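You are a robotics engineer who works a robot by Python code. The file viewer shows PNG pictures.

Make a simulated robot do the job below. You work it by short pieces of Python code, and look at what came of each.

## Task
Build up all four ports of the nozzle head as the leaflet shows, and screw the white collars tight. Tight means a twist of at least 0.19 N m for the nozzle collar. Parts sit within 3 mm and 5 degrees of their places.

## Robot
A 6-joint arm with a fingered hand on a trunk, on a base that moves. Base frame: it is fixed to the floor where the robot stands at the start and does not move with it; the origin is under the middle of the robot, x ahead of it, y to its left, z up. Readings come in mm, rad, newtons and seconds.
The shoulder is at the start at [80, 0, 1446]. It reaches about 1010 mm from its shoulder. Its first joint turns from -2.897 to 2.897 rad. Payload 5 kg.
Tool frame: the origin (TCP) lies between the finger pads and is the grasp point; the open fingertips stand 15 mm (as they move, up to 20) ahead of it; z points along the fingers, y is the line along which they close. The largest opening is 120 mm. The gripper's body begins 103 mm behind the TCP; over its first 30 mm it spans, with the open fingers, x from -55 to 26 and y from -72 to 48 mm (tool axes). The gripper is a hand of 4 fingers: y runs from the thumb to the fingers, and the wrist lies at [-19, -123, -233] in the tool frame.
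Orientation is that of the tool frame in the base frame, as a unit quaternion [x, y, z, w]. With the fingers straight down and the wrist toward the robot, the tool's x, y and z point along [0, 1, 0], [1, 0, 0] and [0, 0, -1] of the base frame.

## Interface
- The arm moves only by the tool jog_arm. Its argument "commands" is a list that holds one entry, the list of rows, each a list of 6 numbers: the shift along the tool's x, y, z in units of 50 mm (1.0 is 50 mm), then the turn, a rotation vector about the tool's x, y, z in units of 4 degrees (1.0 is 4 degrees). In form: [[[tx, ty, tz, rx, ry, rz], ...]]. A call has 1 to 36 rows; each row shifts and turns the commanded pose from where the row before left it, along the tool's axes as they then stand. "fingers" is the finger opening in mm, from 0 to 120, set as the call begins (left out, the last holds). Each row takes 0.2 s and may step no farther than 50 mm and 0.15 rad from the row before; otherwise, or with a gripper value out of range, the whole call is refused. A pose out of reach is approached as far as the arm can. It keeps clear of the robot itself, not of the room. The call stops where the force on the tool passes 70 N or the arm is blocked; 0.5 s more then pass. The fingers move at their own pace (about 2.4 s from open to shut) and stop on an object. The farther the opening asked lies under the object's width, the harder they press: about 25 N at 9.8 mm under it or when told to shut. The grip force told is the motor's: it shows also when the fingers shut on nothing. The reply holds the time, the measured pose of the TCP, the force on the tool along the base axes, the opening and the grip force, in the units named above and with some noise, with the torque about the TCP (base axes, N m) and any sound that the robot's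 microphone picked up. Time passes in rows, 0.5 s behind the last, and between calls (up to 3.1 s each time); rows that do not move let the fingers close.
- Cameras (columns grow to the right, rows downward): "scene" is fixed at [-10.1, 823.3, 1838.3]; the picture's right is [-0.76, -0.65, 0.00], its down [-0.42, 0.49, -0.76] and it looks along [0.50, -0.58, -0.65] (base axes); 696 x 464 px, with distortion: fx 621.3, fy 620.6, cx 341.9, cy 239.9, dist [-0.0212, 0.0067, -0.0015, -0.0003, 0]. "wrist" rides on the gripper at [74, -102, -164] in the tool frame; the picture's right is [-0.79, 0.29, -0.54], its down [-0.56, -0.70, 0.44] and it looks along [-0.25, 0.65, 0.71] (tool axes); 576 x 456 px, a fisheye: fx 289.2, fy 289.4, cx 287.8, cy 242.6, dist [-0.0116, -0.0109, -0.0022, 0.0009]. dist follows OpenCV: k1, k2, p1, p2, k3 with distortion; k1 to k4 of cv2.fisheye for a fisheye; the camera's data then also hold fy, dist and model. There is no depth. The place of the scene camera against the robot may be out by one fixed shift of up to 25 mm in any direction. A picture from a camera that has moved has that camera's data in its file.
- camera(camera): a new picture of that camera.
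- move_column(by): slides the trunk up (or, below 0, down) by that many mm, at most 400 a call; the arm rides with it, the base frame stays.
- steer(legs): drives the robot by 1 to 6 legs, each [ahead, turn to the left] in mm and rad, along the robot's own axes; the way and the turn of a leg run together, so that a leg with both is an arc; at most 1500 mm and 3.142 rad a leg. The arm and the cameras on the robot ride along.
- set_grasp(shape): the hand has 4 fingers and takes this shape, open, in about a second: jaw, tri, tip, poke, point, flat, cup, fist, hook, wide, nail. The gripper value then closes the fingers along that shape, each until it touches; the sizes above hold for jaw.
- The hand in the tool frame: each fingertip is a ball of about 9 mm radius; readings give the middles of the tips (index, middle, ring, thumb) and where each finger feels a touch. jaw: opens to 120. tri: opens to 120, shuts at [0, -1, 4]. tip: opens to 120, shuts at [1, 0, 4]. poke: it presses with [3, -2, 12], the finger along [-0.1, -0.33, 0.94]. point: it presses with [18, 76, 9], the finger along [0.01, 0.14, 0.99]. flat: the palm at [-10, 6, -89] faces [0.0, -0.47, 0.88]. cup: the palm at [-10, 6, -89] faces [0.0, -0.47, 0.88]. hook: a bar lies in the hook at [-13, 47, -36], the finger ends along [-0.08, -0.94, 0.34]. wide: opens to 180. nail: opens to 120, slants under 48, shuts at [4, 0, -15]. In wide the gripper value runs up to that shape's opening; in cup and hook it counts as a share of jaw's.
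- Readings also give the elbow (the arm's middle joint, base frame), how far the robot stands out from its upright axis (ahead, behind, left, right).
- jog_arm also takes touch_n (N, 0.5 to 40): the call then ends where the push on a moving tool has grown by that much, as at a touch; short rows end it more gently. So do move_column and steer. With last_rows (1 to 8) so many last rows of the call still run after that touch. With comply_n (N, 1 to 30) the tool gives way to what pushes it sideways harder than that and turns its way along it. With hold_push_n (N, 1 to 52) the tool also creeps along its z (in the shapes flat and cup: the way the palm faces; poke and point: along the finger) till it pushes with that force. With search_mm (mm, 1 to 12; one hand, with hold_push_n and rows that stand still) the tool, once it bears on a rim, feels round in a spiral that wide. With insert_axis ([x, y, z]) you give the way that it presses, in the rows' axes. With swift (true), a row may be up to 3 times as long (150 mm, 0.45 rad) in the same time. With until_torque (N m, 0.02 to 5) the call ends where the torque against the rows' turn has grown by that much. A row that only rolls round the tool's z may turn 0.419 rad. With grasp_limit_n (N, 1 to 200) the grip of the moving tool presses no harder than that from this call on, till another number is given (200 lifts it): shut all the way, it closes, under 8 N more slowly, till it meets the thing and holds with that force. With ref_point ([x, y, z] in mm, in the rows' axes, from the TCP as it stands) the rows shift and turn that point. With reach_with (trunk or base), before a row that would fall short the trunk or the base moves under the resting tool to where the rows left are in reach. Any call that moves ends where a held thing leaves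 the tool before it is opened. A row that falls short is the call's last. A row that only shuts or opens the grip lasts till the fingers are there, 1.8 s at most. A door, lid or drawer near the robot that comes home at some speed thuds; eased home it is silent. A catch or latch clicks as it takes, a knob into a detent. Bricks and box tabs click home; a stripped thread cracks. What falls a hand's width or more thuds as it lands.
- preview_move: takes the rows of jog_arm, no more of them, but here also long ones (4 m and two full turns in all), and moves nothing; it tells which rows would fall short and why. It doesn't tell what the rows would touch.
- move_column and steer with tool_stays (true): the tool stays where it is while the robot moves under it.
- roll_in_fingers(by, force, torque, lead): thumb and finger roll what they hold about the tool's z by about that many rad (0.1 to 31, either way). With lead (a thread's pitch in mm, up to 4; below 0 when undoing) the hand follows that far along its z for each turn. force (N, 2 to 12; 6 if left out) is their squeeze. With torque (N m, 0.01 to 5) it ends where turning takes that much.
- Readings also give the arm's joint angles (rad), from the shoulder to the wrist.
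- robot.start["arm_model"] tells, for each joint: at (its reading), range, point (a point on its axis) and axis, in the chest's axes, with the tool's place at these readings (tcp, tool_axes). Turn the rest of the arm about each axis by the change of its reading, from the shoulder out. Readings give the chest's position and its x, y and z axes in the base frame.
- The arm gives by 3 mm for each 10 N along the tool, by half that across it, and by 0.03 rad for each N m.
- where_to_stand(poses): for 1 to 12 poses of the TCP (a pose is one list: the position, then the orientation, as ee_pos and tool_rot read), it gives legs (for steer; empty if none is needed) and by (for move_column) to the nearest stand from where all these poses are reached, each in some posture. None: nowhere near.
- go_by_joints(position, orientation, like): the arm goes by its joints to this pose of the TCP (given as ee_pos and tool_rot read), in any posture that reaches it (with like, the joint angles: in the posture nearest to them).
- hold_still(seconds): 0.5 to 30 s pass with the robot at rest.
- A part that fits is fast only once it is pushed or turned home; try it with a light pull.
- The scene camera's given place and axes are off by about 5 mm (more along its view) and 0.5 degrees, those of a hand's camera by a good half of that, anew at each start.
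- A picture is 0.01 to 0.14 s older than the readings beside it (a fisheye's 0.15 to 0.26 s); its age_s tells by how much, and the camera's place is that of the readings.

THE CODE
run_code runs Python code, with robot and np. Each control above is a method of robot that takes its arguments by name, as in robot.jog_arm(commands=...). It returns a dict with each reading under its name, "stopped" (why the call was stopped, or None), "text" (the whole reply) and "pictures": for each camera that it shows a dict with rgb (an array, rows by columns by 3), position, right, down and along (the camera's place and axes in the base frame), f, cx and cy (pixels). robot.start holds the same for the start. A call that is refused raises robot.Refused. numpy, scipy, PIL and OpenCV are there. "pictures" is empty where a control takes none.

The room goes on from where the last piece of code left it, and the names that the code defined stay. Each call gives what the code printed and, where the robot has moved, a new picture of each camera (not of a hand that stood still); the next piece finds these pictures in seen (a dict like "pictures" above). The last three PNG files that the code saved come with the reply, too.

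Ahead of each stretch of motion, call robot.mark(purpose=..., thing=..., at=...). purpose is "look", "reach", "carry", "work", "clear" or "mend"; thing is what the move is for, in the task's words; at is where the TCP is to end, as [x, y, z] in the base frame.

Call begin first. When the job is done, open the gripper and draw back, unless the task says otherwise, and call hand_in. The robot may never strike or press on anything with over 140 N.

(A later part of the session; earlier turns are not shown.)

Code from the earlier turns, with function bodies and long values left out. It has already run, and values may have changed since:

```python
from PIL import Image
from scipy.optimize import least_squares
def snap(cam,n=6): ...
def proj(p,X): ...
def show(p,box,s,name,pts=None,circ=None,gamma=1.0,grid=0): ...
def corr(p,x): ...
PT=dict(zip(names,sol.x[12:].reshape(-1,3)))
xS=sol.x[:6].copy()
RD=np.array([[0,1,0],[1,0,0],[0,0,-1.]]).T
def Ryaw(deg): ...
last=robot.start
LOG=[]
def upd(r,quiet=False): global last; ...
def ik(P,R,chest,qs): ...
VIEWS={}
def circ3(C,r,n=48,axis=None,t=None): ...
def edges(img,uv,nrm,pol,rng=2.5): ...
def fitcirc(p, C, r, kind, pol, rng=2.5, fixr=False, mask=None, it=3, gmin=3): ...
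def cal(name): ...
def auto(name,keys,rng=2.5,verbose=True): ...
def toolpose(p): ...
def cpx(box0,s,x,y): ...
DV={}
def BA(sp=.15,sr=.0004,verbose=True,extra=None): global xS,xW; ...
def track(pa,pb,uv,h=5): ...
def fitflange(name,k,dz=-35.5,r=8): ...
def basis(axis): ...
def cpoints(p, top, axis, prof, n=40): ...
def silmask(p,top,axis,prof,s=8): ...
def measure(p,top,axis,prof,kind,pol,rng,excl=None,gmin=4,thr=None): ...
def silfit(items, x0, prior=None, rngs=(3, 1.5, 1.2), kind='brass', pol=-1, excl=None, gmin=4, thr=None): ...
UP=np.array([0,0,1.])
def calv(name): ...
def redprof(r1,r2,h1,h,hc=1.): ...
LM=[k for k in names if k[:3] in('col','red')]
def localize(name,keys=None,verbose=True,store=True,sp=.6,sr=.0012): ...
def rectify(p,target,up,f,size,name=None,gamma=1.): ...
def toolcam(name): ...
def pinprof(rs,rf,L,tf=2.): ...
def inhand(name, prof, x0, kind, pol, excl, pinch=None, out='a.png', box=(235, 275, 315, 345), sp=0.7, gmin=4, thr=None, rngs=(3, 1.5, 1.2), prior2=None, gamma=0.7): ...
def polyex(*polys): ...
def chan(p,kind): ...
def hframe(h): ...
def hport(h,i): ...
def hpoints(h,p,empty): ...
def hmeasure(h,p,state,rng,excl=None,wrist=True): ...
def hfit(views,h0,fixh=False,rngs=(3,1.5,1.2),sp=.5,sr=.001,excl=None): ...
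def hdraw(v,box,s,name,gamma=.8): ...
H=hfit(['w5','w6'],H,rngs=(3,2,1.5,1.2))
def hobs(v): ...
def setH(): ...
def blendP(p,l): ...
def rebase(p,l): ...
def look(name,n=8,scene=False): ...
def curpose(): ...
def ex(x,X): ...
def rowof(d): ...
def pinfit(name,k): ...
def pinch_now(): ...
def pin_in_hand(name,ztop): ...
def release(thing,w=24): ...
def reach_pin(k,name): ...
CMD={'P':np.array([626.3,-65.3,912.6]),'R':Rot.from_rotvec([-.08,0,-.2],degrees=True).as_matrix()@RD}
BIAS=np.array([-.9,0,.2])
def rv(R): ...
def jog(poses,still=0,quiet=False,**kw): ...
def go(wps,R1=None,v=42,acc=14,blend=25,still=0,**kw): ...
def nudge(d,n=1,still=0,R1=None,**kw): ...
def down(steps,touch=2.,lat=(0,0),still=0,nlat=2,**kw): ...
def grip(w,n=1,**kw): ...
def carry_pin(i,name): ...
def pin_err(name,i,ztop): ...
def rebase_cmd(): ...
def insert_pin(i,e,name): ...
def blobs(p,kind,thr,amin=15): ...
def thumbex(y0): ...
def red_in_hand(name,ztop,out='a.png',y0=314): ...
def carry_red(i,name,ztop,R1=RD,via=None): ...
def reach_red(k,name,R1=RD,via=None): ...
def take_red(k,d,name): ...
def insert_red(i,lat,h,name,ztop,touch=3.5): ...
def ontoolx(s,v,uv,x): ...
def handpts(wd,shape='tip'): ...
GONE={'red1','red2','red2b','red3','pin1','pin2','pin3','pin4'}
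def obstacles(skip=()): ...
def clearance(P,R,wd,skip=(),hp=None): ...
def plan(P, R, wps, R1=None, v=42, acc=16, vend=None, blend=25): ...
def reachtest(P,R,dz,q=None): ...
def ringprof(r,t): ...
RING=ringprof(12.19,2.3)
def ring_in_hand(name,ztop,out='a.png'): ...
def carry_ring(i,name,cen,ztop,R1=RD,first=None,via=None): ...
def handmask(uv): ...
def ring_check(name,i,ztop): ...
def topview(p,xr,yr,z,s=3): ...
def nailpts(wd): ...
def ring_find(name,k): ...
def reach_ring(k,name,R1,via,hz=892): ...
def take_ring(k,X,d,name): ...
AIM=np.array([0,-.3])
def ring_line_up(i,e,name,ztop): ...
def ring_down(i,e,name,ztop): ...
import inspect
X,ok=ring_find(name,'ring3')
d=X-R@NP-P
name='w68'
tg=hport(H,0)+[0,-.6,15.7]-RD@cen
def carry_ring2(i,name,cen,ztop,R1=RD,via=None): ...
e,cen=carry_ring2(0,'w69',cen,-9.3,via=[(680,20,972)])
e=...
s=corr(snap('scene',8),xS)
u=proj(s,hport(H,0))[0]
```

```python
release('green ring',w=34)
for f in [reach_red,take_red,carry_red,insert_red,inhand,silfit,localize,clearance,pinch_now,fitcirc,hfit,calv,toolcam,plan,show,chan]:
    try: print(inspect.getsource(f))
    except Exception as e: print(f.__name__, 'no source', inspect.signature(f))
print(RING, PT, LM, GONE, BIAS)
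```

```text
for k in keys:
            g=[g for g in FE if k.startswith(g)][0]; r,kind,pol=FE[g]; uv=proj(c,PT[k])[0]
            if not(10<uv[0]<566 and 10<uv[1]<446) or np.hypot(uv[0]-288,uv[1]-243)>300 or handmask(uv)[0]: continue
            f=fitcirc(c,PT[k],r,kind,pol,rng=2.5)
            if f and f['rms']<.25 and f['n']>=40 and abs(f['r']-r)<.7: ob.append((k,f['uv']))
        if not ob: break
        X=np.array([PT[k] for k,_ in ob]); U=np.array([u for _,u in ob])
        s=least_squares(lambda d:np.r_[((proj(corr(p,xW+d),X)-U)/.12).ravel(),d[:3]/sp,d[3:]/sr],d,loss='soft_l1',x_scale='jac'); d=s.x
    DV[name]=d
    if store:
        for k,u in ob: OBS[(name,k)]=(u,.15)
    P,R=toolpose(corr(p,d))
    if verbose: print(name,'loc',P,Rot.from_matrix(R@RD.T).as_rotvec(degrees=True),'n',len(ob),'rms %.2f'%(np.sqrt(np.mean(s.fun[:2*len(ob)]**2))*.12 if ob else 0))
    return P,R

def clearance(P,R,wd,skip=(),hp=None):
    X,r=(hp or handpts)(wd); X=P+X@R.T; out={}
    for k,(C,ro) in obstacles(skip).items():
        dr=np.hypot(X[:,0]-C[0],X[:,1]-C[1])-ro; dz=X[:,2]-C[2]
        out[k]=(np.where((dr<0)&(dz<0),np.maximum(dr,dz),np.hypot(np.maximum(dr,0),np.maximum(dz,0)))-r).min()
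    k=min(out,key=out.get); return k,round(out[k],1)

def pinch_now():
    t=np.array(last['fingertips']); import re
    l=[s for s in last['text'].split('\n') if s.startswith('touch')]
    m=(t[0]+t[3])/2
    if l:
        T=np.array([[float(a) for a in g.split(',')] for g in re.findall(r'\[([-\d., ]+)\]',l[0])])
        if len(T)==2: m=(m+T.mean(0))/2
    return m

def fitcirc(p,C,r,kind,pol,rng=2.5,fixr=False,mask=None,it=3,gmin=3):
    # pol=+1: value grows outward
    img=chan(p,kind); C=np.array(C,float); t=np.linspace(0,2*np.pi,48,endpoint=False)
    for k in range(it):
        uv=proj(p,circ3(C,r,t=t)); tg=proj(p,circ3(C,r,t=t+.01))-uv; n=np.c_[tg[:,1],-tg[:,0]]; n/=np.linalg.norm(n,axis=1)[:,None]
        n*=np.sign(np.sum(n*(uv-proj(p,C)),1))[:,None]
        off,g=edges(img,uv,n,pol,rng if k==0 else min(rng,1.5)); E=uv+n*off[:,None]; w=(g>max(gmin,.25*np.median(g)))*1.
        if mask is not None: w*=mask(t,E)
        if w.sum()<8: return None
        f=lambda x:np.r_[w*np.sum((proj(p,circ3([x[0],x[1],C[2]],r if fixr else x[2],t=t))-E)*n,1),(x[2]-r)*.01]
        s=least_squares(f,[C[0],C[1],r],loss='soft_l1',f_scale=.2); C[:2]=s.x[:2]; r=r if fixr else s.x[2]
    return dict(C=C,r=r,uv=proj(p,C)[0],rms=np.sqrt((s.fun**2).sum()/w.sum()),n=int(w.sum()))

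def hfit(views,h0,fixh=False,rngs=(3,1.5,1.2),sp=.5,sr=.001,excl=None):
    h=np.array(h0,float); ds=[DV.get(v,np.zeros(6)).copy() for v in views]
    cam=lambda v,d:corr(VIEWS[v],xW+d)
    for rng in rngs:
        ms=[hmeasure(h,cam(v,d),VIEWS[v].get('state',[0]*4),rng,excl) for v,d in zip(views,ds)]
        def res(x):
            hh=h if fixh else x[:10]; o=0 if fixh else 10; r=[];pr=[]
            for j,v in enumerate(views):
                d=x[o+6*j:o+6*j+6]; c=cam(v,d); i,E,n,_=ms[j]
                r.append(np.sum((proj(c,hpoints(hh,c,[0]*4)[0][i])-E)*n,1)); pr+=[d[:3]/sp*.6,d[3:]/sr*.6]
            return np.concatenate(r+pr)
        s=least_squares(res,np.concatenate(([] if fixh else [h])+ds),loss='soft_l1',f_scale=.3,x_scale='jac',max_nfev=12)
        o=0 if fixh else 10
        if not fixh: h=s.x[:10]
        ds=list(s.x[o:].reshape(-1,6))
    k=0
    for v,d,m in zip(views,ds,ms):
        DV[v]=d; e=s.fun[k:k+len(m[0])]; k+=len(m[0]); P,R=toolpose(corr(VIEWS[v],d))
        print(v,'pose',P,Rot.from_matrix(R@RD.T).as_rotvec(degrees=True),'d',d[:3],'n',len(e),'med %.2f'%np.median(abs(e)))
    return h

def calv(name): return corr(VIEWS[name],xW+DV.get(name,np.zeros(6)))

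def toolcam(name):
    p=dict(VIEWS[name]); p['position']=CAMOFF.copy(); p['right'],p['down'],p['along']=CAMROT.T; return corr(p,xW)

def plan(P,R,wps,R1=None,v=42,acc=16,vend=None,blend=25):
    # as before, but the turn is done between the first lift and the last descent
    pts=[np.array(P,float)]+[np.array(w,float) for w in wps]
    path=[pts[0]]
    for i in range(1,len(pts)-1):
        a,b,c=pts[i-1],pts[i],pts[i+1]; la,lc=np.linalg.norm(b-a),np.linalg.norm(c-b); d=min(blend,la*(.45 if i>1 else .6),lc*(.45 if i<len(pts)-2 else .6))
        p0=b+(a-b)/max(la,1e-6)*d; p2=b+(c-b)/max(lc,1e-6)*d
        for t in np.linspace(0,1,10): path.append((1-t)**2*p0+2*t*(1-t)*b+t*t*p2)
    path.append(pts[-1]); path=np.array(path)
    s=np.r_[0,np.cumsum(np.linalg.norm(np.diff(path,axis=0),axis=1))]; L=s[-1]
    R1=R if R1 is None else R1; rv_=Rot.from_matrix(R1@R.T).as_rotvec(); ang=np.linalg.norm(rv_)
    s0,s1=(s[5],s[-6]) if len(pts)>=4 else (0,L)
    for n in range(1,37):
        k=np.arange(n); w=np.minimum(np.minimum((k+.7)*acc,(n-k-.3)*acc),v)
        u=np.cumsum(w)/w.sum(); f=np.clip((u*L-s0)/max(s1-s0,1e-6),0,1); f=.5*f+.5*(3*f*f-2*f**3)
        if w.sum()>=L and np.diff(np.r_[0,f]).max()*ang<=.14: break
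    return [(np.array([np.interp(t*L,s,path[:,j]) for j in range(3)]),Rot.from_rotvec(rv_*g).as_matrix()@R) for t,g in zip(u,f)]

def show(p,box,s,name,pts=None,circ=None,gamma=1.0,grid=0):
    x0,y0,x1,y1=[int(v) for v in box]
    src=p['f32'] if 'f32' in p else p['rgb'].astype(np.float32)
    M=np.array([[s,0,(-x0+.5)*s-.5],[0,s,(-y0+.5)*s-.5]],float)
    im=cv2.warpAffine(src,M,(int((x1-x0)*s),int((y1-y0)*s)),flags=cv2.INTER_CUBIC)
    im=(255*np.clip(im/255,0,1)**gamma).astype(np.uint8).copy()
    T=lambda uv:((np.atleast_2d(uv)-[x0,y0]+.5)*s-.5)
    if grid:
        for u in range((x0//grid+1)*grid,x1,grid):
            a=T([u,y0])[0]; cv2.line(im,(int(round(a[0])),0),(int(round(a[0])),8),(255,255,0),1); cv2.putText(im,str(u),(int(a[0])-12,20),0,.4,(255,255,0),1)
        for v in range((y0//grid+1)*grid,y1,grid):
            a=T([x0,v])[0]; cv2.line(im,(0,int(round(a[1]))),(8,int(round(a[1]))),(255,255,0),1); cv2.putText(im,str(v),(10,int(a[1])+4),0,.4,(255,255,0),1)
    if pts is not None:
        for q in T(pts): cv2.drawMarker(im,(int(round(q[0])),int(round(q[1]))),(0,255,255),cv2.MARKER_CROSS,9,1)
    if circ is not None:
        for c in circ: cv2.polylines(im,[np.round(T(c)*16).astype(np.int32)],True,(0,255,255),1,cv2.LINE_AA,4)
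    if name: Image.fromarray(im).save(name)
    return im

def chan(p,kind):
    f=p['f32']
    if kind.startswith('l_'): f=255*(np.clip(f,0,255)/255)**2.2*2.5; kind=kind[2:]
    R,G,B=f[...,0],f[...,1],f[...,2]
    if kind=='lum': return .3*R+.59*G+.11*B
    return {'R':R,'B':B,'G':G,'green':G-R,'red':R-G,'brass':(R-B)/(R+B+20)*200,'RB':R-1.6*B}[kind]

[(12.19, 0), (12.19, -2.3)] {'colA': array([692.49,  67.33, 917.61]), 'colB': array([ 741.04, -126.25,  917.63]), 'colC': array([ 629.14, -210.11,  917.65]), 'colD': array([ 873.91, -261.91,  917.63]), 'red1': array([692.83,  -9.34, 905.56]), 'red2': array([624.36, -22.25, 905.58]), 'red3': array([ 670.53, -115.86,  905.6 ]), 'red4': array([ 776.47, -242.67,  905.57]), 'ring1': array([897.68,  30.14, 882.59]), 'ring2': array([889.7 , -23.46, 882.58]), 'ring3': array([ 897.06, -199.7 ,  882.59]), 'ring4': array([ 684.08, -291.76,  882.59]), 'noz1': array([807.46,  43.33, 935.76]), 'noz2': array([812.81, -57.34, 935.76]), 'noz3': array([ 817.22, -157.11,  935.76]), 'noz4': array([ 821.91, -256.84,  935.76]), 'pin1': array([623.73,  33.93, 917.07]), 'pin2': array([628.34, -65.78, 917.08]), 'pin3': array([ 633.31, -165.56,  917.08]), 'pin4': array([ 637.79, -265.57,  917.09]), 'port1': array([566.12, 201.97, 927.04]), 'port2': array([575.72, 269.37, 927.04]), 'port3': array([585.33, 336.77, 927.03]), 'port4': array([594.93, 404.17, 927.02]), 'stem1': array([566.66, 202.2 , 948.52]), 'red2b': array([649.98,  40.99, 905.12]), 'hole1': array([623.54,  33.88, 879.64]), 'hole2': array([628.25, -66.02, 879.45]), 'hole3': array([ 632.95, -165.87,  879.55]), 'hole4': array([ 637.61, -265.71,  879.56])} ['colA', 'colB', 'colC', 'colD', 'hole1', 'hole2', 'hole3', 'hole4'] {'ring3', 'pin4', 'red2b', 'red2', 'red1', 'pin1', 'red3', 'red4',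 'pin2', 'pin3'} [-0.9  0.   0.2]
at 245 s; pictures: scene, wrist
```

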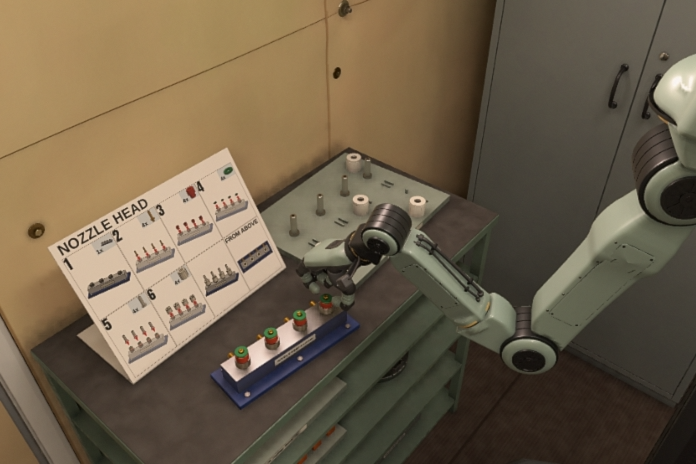

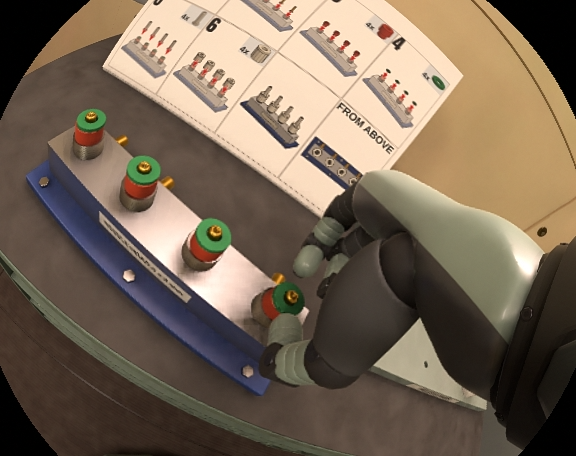

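```python
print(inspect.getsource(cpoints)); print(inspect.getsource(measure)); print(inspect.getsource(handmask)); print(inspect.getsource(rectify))
NOZ=[(6,0),(6,-52),(11.5,-52),(11.5,-56)]
ims=[]
for v,k in [('w67','noz2'),('w67','noz3'),('w67','noz4'),('w66','noz3')]:
    c=calv(v); u=proj(c,PT[k]-[0,0,28])[0]
    ims.append(show(c,(u[0]-50,u[1]-50,u[0]+50,u[1]+50),6,None,circ=[silmask(c,PT[k],UP,NOZ)[1]],gamma=.8))
Image.fromarray(np.vstack([np.hstack(ims[:2]),np.hstack(ims[2:])])).save('a.png')
show(VIEWS['w69'],(100,0,400,200),4,'b.png')
s=corr(VIEWS['w69_s'],xS); show(s,(100,250,280,385),7,'c.png')
```

```text
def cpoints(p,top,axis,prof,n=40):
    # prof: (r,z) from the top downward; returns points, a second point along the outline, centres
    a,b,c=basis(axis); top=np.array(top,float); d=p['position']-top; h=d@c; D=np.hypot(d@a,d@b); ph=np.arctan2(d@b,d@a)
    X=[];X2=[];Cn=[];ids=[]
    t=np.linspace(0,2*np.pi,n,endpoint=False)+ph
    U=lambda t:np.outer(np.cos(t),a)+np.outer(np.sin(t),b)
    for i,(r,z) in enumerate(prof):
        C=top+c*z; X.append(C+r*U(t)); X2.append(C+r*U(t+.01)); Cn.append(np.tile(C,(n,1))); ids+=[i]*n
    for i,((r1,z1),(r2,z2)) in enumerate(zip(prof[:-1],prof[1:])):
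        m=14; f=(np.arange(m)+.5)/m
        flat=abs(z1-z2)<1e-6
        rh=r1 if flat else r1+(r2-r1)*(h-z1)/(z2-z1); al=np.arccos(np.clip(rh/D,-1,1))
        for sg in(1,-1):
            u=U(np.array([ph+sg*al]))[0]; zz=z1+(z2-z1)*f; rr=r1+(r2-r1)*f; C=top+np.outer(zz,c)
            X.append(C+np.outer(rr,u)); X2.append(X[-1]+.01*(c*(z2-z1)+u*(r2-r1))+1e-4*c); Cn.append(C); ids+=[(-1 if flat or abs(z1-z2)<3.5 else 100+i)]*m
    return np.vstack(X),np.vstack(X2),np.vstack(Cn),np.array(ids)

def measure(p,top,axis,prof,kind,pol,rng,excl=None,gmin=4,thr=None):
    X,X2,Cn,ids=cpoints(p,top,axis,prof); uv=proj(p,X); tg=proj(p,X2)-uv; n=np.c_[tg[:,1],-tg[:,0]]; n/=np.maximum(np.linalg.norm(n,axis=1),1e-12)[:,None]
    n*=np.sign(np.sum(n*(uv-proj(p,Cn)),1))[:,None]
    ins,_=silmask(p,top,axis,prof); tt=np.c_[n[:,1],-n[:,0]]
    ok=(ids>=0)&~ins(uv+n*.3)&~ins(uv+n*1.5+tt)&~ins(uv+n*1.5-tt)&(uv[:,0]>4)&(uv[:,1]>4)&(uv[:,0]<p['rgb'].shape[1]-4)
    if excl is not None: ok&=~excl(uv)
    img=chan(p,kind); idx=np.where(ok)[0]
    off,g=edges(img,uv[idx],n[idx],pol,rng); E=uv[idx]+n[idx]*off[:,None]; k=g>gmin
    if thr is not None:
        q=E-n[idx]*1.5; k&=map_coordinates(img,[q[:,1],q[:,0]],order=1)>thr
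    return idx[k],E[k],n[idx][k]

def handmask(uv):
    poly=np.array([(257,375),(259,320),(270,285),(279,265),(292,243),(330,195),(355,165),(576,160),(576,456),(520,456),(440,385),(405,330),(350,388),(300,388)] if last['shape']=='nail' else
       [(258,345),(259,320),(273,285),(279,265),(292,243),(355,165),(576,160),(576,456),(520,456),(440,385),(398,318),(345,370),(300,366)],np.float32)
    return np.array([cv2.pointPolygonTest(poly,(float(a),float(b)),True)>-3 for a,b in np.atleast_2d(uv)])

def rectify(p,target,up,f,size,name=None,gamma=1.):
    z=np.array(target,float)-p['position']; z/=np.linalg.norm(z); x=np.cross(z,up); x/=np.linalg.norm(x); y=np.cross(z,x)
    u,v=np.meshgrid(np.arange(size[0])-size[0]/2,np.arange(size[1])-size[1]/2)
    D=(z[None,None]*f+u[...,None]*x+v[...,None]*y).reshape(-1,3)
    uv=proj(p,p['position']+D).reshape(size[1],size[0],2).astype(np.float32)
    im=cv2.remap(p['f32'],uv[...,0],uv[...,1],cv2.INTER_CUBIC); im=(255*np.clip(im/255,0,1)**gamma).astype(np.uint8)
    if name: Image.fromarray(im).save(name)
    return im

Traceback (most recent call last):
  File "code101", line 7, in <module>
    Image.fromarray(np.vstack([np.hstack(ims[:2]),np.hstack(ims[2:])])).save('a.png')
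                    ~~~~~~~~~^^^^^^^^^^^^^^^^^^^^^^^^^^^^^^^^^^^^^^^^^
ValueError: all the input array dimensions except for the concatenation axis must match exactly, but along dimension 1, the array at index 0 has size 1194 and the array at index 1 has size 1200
at 245 s; pictures: none, as the robot has not moved
```

```python
ims=[]
for v,k in [('w67','noz2'),('w67','noz3'),('w67','noz4'),('w66','noz3')]:
    c=calv(v); u=proj(c,PT[k]-[0,0,28])[0].astype(int)
    ims.append(show(c,(u[0]-50,u[1]-50,u[0]+50,u[1]+50),6,None,circ=[silmask(c,PT[k],UP,NOZ)[1]],gamma=.8))
Image.fromarray(np.vstack([np.hstack(ims[:2]),np.hstack(ims[2:])])).save('a.png')
show(VIEWS['w69'],(100,0,400,200),4,'b.png')
s=corr(VIEWS['w69_s'],xS); show(s,(100,250,280,385),7,'c.png')
```

```text
at 245 s; pictures: a.png, b.png, c.png
```

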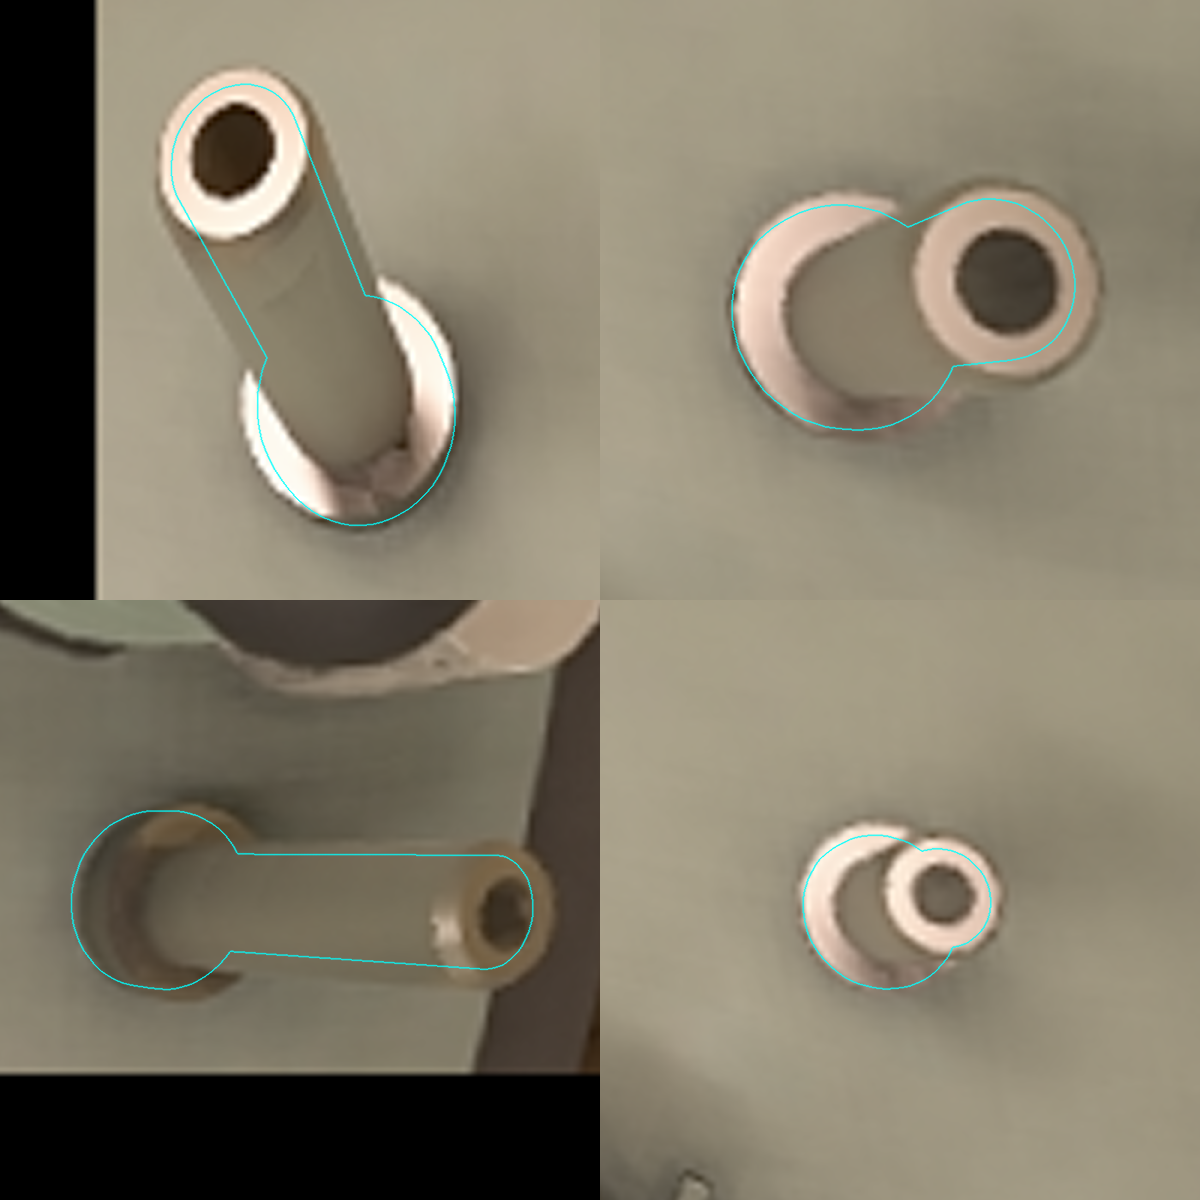

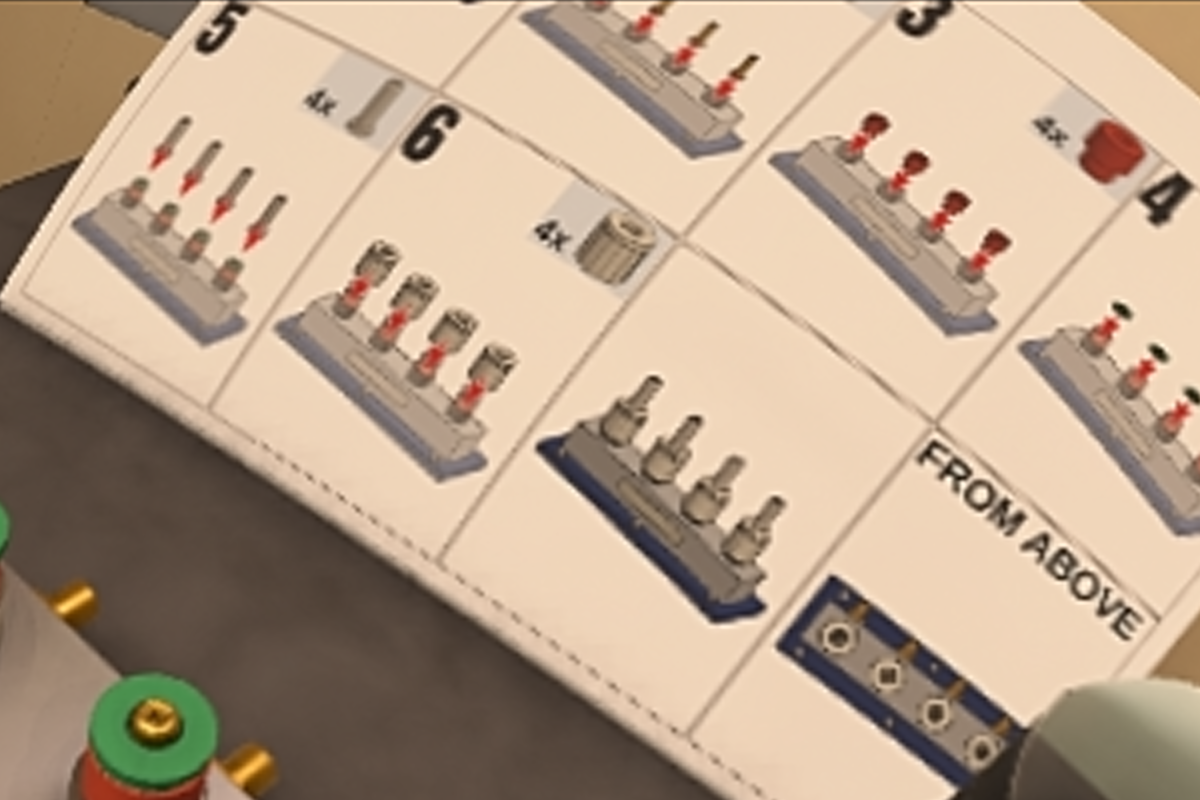

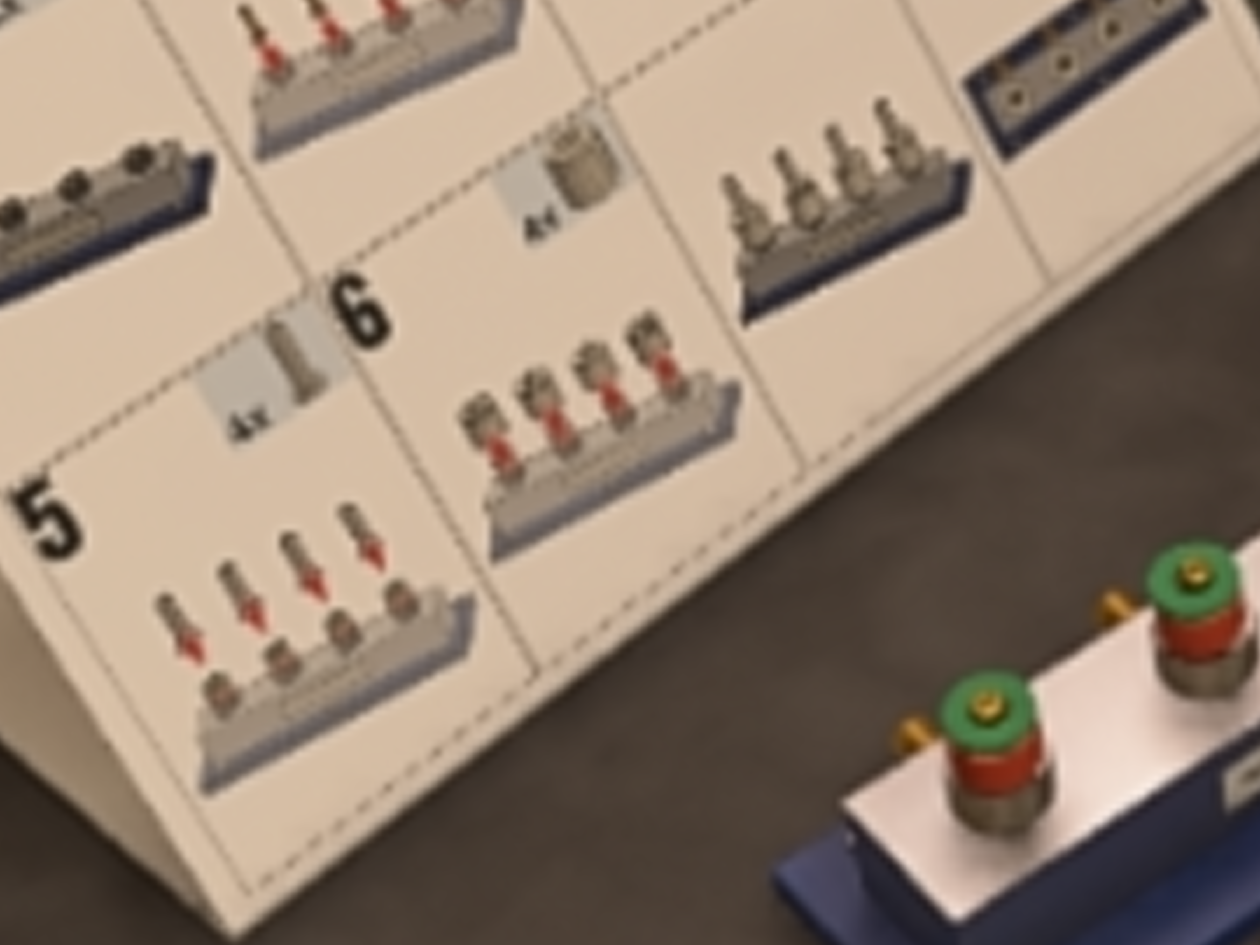

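```python
print([(v,np.round(VIEWS[v]['last']['ee_pos'])) for v in VIEWS if v.startswith('w') and not v.endswith('_s') and 'last' in VIEWS[v] and VIEWS[v]['last']['ee_pos'][0]>780])
for v in ['w66','w67','w68']:
  for k in ['noz2','noz3','noz4']:
    c=calv(v)
    try:
        a=fitcirc(c,PT[k],4,'R',1,rng=3); b=fitcirc(c,a['C'],7.3,'R',-1,rng=2)
        print(v,k,'hole',a['C'],round(a['r'],2),round(a['rms'],2),'outer',b['C'],round(b['r'],2),round(b['rms'],2),b['n'])
    except Exception as ex: print(v,k,ex)
NOZ=[(7.5,0),(7.5,-52.5),(12.3,-52.5),(12.3,-56)]
ims=[]
for v,k in [('w67','noz2'),('w67','noz3'),('w67','noz4'),('w66','noz3')]:
    c=calv(v); u=proj(c,PT[k]-[0,0,28])[0].astype(int); C=fitcirc(c,PT[k],4,'R',1,rng=3)['C']
    ims.append(show(c,(u[0]-50,u[1]-50,u[0]+50,u[1]+50),6,None,circ=[silmask(c,C,UP,NOZ)[1],proj(c,circ3(C-[0,0,52.5],7.5))],gamma=.8))
Image.fromarray(np.vstack([np.hstack(ims[:2]),np.hstack(ims[2:])])).save('a.png')
```

```text
[('w56', array([899.,  27., 891.])), ('w57', array([899.,  27., 873.])), ('w57g', array([898.,  26., 874.])), ('w61', array([891., -26., 891.])), ('w62', array([892., -28., 873.])), ('w62g', array([890., -28., 873.])), ('w66', array([ 897., -203.,  978.])), ('w67', array([ 898., -203.,  892.])), ('w68', array([ 900., -203.,  872.])), ('w68g', array([ 898., -204.,  872.]))]
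w66 noz2 hole [812.98 -57.39 935.76] 3.78 0.15 outer [812.96 -57.51 935.76] 6.86 0.14 48
w66 noz3 hole [ 817.64 -157.05  935.76] 3.84 0.13 outer [ 817.56 -157.01  935.76] 6.79 0.13 48
w66 noz4 hole [ 822.19 -256.9   935.76] 3.77 0.11 outer [ 822.15 -255.95  935.76] 8.05 0.51 29
w67 noz2 hole [812.9  -56.88 935.76] 3.96 0.13 outer [812.85 -56.93 935.76] 6.88 0.13 48
w67 noz3 hole [ 817.48 -157.9   935.76] 3.97 0.13 outer [ 817.5  -157.84  935.76] 6.86 0.17 48
w67 noz4 hole [ 822.18 -259.15  935.76] 3.94 0.14 outer [ 821.77 -258.65  935.76] 7.35 0.35 35
w68 noz2 hole [812.86 -57.5  935.76] 3.93 0.14 outer [812.86 -57.51 935.76] 6.83 0.23 38
w68 noz3 hole [ 817.58 -157.83  935.76] 3.94 0.14 outer [ 817.58 -157.76  935.76] 6.78 0.16 48
w68 noz4 hole [ 822.33 -258.09  935.76] 3.88 0.13 outer [ 822.15 -257.5   935.76] 7.32 0.53 34
at 245 s; pictures: a.png
```

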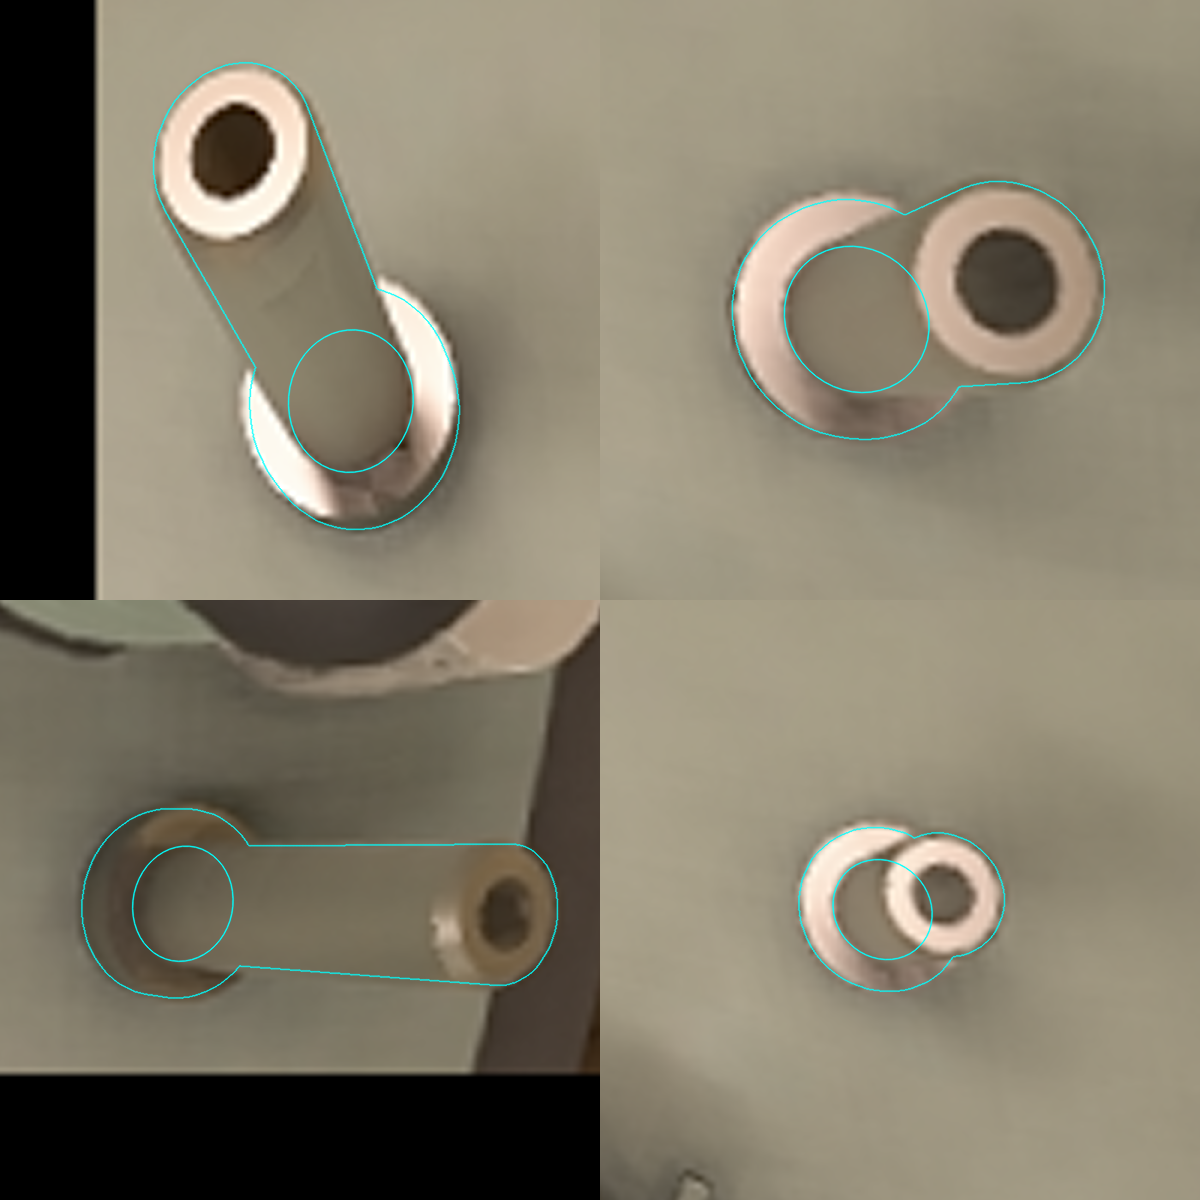

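```python
vs=[v for v in VIEWS if v.startswith('w') and not v.endswith('_s') and v in DV]
for k in ['noz1','noz2','noz3','noz4']:
    ob=[]
    for v in vs:
        c=calv(v); 
        if c['position'][1]>230: continue
        uv=proj(c,PT[k])[0]
        if not(12<uv[0]<564 and 12<uv[1]<444) or np.hypot(uv[0]-288,uv[1]-243)>300 or handmask(uv)[0]: continue
        try: f=fitcirc(c,PT[k],3.9,'R',1,rng=3)
        except Exception: continue
        if f and f['rms']<.2 and f['n']>=44 and abs(f['r']-3.85)<.35: ob.append((v,c,f['uv']))
    s=least_squares(lambda X:np.concatenate([proj(c,X)[0]-u for v,c,u in ob]),PT[k],loss='soft_l1',f_scale=.3)
    print(k,s.x,len(ob),[(v,tuple(np.round(e,1))) for (v,_,_),e in zip(ob,s.fun.reshape(-1,2))].__repr__().replace('np.float64',''))
```

```text
noz1 [807.65  42.3  936.06] 11 [('w1', ((0.3), (-0.6))), ('w2', ((-0.3), (0.2))), ('w3', ((0.8), (-0.8))), ('w14', ((0.5), (0.0))), ('w32', ((0.2), (0.4))), ('w36', ((0.0), (0.1))), ('w37', ((-0.1), (0.2))), ('w46', ((-0.2), (0.1))), ('w56', ((-0.1), (-0.1))), ('w57', ((0.7), (-1.7))), ('w62', ((-0.7), (0.8)))]
noz2 [812.89 -57.38 936.31] 7 [('w0', ((0.1), (-0.1))), ('w19', ((0.6), (-0.1))), ('w46', ((0.1), (-0.2))), ('w61', ((-1.1), (0.7))), ('w62', ((0.1), (-0.0))), ('w66', ((-0.2), (-0.1))), ('w67', ((0.3), (0.1)))]
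noz3 [ 817.59 -157.3   936.1 ] 9 [('w0', ((0.3), (0.0))), ('w19', ((0.5), (0.1))), ('w40', ((0.8), (0.3))), ('w41', ((0.4), (0.0))), ('w41g', ((0.1), (-0.8))), ('w46', ((0.0), (0.2))), ('w66', ((0.4), (0.2))), ('w67', ((-0.8), (-1.0))), ('w68', ((-0.9), (-0.8)))]
noz4 [ 821.75 -255.86  937.59] 4 [('w41g', ((1.1), (-0.3))), ('w66', ((-0.0), (0.2))), ('w67', ((-1.5), (-0.6))), ('w68', ((-0.0), (0.1)))]
at 245 s; pictures: none, as the robot has not moved
```

```python
print(robot.start['arm_model'])
print(last['joint angles'],last['chest position'],last['trunk travel left (down, up)'])
seenw=set()
for l in LOG:
    if 'fingertips' in l and (l['shape'],round(l['width']/4)) not in seenw:
        seenw.add((l['shape'],round(l['width']/4))); print(l['shape'],l['width'],l['fingertips'])
```

```text
{'at': [1.04074, 0.86586, 0.0, 1.48126, 0.58556, -1.92039, -0.71419], 'range': [[-2.86234, 2.86234], [-1.15192, 2.16421], [0.0, 0.0], [0.03491, 2.56563], [-2.86234, 2.86234], [-2.00713, 2.00713], [-3.00197, 3.00197]], 'point': [[79.9, 0.3, 105.1], [79.9, 0.3, 0.1], [126.9, -80.0, -79.1], [249.4, -288.9, -234.2], [302.3, -379.3, -185.6], [385.7, -521.5, -23.6], [427.8, -521.5, -79.5]], 'axis': [[0.0001, -0.0002, -1.0], [-0.8628, -0.5056, 0.0], [0.0, 0.0, 0.0], [-0.8628, -0.5056, 0.0], [0.3607, -0.6154, 0.7008], [-0.5232, -0.7555, -0.3942], [0.6018, -0.0001, -0.7986]], 'slides': [False, False, False, False, False, False, False], 'tcp': [508.6, -502.1, -256.6], 'tool_axes': [[0.0001, 1.0, -0.0001], [1.0, -0.0001, 0.0], [0.0, -0.0001, -1.0]]}
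[-0.454, 0.239, 0.0, 2.098, -0.267, -1.737, 0.328] [0.5, 0.4, 1347.7] [-626.0, 214.0]
tip 116.1 [[-0.6, 64.3, 4.7], [-12.4, -3.2, -49.9], [-32.7, -7.5, -63.2], [0.3, -70.0, 1.4]]
tip 34.7 [[1.1, 26.4, 4.3], [-11.5, -3.5, -54.4], [-32.7, -7.7, -66.0], [-0.2, -26.7, 3.0]]
tip 24.8 [[1.2, 21.2, 4.6], [-11.5, -3.5, -54.4], [-32.9, -8.3, -66.7], [0.1, -22.6, 3.5]]
tip 1.9 [[2.0, 10.0, 6.6], [-11.8, -5.1, -63.8], [-32.8, -8.5, -72.6], [0.3, -12.1, 2.9]]
tip 2.8 [[2.0, 8.9, 4.8], [-11.2, -2.5, -69.8], [-32.7, -4.3, -77.1], [0.3, -12.1, 2.9]]
tip 19.5 [[1.4, 17.7, 4.5], [-11.9, -3.0, -68.8], [-33.0, -6.5, -77.4], [-0.2, -20.0, 2.8]]
tip 17.6 [[0.0, 17.3, 5.1], [-11.9, -3.0, -68.8], [-33.2, -5.0, -77.6], [-0.2, -21.1, 2.6]]
tip 39.1 [[0.3, 27.7, 5.2], [-11.5, -4.0, -58.9], [-32.4, -7.5, -67.8], [-0.4, -29.0, 4.2]]
nail 109.0 [[0.5, 67.7, 3.1], [-11.4, -5.2, -55.9], [-32.9, -7.6, -66.8], [0.2, -69.1, 2.6]]
nail 34.7 [[3.1, 25.3, -14.8], [-11.4, -5.2, -55.9], [-32.9, -7.6, -66.8], [2.9, -28.0, -15.5]]
nail 17.3 [[5.0, 16.8, -13.3], [-11.2, -4.7, -67.1], [-32.8, -6.3, -76.2], [2.9, -20.8, -16.2]]
nail 33.7 [[2.9, 26.2, -14.8], [-10.5, -4.3, -56.2], [-32.8, -9.5, -66.2], [1.7, -27.2, -16.0]]
nail 18.5 [[3.8, 17.3, -14.9], [-11.5, -2.2, -66.7], [-33.6, -5.7, -76.3], [3.1, -21.3, -16.4]]
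at 245 s; pictures: none, as the robot has not moved
```

```python
for dz in [-100,-80,-60,-40]:
    print('dz',dz)
    for nm,P in [('noz4',(823,-257,933)),('noz3',(819,-157,933)),('noz1',(808,43,933)),('noz1up',(808,43,1020)),('p1',(567,202,1022)),('p1hi',(567,202,1035)),('p2',(577,269,1030)),('p4',(596,404,1025))]:
        out=[]
        for yaw in [-20,0,20]:
            q,e=reachtest(P,Ryaw(yaw),dz); out.append('y%d q4 %.2f q6 %.2f e%.0f'%(yaw,q[3],q[5],e))
        print('  ',nm,' | '.join(out))
```

```text
dz -100
   noz4 y-20 q4 1.05 q6 -1.23 e0 | y0 q4 0.94 q6 -1.24 e0 | y20 q4 0.68 q6 -1.25 e0
   noz3 y-20 q4 1.23 q6 -1.33 e0 | y0 q4 1.18 q6 -1.32 e0 | y20 q4 1.03 q6 -1.36 e0
   noz1 y-20 q4 1.34 q6 -1.43 e0 | y0 q4 1.36 q6 -1.38 e0 | y20 q4 1.29 q6 -1.39 e0
   noz1up y-20 q4 1.43 q6 -1.61 e0 | y0 q4 1.45 q6 -1.57 e0 | y20 q4 1.39 q6 -1.57 e0
   p1 y-20 q4 2.12 q6 -2.05 e0 | y0 q4 2.19 q6 -1.98 e0 | y20 q4 2.20 q6 -1.95 e0
   p1hi y-20 q4 2.12 q6 -2.08 e0 | y0 q4 2.19 q6 -2.01 e0 | y20 q4 2.21 q6 -1.98 e0
   p2 y-20 q4 1.96 q6 -2.04 e0 | y0 q4 2.05 q6 -1.96 e0 | y20 q4 2.08 q6 -1.92 e0
   p4 y-20 q4 1.56 q6 -1.92 e0 | y0 q4 1.69 q6 -1.83 e0 | y20 q4 1.75 q6 -1.76 e0
dz -80
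   noz4 y-20 q4 1.01 q6 -1.19 e0 | y0 q4 0.90 q6 -1.19 e0 | y20 q4 0.61 q6 -1.20 e0
   noz3 y-20 q4 1.20 q6 -1.28 e0 | y0 q4 1.15 q6 -1.27 e0 | y20 q4 0.99 q6 -1.31 e0
   noz1 y-20 q4 1.31 q6 -1.39 e0 | y0 q4 1.33 q6 -1.34 e0 | y20 q4 1.26 q6 -1.35 e0
   noz1up y-20 q4 1.42 q6 -1.57 e0 | y0 q4 1.44 q6 -1.53 e0 | y20 q4 1.37 q6 -1.53 e0
   p1 y-20 q4 2.10 q6 -2.00 e0 | y0 q4 2.17 q6 -1.93 e0 | y20 q4 2.18 q6 -1.89 e0
   p1hi y-20 q4 2.11 q6 -2.03 e0 | y0 q4 2.18 q6 -1.96 e0 | y20 q4 2.19 q6 -1.93 e0
   p2 y-20 q4 1.95 q6 -1.99 e0 | y0 q4 2.04 q6 -1.91 e0 | y20 q4 2.07 q6 -1.86 e0
   p4 y-20 q4 1.54 q6 -1.89 e0 | y0 q4 1.67 q6 -1.79 e0 | y20 q4 1.74 q6 -1.72 e0
dz -60
   noz4 y-20 q4 0.97 q6 -1.13 e0 | y0 q4 0.85 q6 -1.14 e0 | y20 q4 0.53 q6 -1.13 e0
   noz3 y-20 q4 1.17 q6 -1.23 e0 | y0 q4 1.11 q6 -1.23 e0 | y20 q4 0.95 q6 -1.27 e0
   noz1 y-20 q4 1.28 q6 -1.34 e0 | y0 q4 1.30 q6 -1.29 e0 | y20 q4 1.23 q6 -1.30 e0
   noz1up y-20 q4 1.40 q6 -1.53 e0 | y0 q4 1.42 q6 -1.49 e0 | y20 q4 1.35 q6 -1.49 e0
   p1 y-20 q4 2.08 q6 -1.96 e0 | y0 q4 2.15 q6 -1.87 e0 | y20 q4 2.16 q6 -1.83 e0
   p1hi y-20 q4 2.09 q6 -1.99 e0 | y0 q4 2.16 q6 -1.91 e0 | y20 q4 2.18 q6 -1.87 e0
   p2 y-20 q4 1.94 q6 -1.95 e0 | y0 q4 2.02 q6 -1.86 e0 | y20 q4 2.05 q6 -1.81 e0
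   p4 y-20 q4 1.53 q6 -1.86 e0 | y0 q4 1.66 q6 -1.75 e0 | y20 q4 1.72 q6 -1.67 e0
dz -40
   noz4 y-20 q4 0.92 q6 -1.08 e0 | y0 q4 0.80 q6 -1.08 e0 | y20 q4 0.40 q6 -1.05 e0
   noz3 y-20 q4 1.13 q6 -1.18 e0 | y0 q4 1.07 q6 -1.18 e0 | y20 q4 0.90 q6 -1.22 e0
   noz1 y-20 q4 1.24 q6 -1.29 e0 | y0 q4 1.26 q6 -1.24 e0 | y20 q4 1.19 q6 -1.25 e0
   noz1up y-20 q4 1.38 q6 -1.49 e0 | y0 q4 1.40 q6 -1.45 e0 | y20 q4 1.33 q6 -1.45 e0
   p1 y-20 q4 2.06 q6 -1.91 e0 | y0 q4 2.13 q6 -1.82 e0 | y20 q4 2.14 q6 -1.78 e0
   p1hi y-20 q4 2.08 q6 -1.94 e0 | y0 q4 2.14 q6 -1.85 e0 | y20 q4 2.16 q6 -1.81 e0
   p2 y-20 q4 1.92 q6 -1.91 e0 | y0 q4 2.00 q6 -1.81 e0 | y20 q4 2.03 q6 -1.76 e0
   p4 y-20 q4 1.51 q6 -1.82 e0 | y0 q4 1.64 q6 -1.71 e0 | y20 q4 1.70 q6 -1.63 e0
at 245 s; pictures: none, as the robot has not moved
```

```python
for k,xy in [('noz1',(807.6,42.6)),('noz2',(812.9,-57.4)),('noz3',(817.5,-157.2)),('noz4',(822.1,-257.0))]: PT[k]=np.r_[xy,936.4]
NOZ=[(7.5,0),(7.5,-52.3),(12.35,-52.3),(12.35,-56.8)]
NTOP=np.array([.3,-1.2,-3.5])
def noz_find(name,k):
    c=calv(name); f=fitcirc(c,PT[k],3.9,'R',1,rng=3); print(k,f['C'],'r %.2f rms %.2f n %d'%(f['r'],f['rms'],f['n']))
    return f['C'],f['rms']<.3 and f['n']>30 and np.linalg.norm(f['C']-PT[k])<2.
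def reach_noz(k,name,R1=RD,via=None,lift=None,w=36):
    tg=PT[k]-R1@NTOP; robot.mark(purpose='reach',thing='grey nozzle',at=[float(v) for v in tg])
    rebase_cmd(); P=CMD['P']+BIAS
    go(([np.r_[P[:2],lift]] if lift else [])+(via or [])+[tg+[0,0,62],tg+[0,0,19]],R1,still=3,blend=24,acc=13,fingers=w)
    look(name,scene=True); P,R=localize(name,sp=.35,sr=.001); C,ok=noz_find(name,k); print('nozzle in tool',R.T@(C-P),ok)
    show(corr(VIEWS[name+'_s'],xS),(215,280,365,390),7,'b.png',grid=10,gamma=.8)
    show(calv(name),(215,255,335,365),8,'a.png',circ=[silmask(calv(name),C,UP,NOZ)[1]],grid=10,gamma=.8)
    return C-R1@NTOP-P,ok
P=curpose()[0]; robot.mark(purpose='clear',thing='green ring',at=[float(v) for v in P+[0,0,50]])
upd(robot.move_column(by=50))
robot.mark(purpose='reach',thing='grey nozzle',at=[float(v) for v in PT['noz1']-RD@NTOP])
upd(robot.set_grasp(shape='tip'))
d,ok=reach_noz('noz1','w72',via=[(700,100,998)]); print(d)
```

```text
t=246.5 P=[568.9 198.2 984.3] rot=[0.24 0.08 0.16] F=[0.1, 0.6, 0.5] M=[0.03, -0.01, 0.0] w=34.6 g=0.0 stop=None
    fingertips: [[3.2, 26.5, -15.3], [-11.0, -4.3, -55.7], [-33.2, -7.5, -65.3], [3.0, -27.1, -16.2]]
t=247.4 P=[568.7 198.1 984.6] rot=[0.24 0.08 0.16] F=[-0.4, -0.1, 0.0] M=[0.01, -0.02, 0.03] w=110.7 g=0.1 stop=None
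    fingertips: [[0.3, 64.7, 5.1], [-11.0, -4.3, -55.7], [-33.2, -7.5, -65.3], [0.7, -68.3, 3.0]]
t=250.4 P=[809.1  42.1 951.9] rot=[0.24 0.08 0.16] F=[-0.4, -0.1, 0.0] M=[0.0, -0.03, 0.02] w=35.1 g=0.1 stop=None
    mean force: [0.23, 0.31, 0.22] | fingertips: [[1.3, 26.8, 4.6], [-10.8, -4.9, -56.1], [-33.8, -8.5, -65.3], [-0.1, -28.4, 3.8]] | joints allow a turn about the tool's z of: [1.396, -1.222]
    pose [808.75  42.84 953.13] [ 0.08  0.11 -0.02] minus cmd [-0.95  0.54  1.43]
w72 loc [808.57  42.37 952.86] [ 0.08  0.12 -0.05] n 2 rms 0.04
noz1 [806.76  42.04 936.4 ] r 5.26 rms 0.53 n 40
nozzle in tool [-0.35 -1.77 16.46] False
[ -0.61  -0.63 -19.96]
at 250 s; pictures: scene, wrist, b.png, a.png
```

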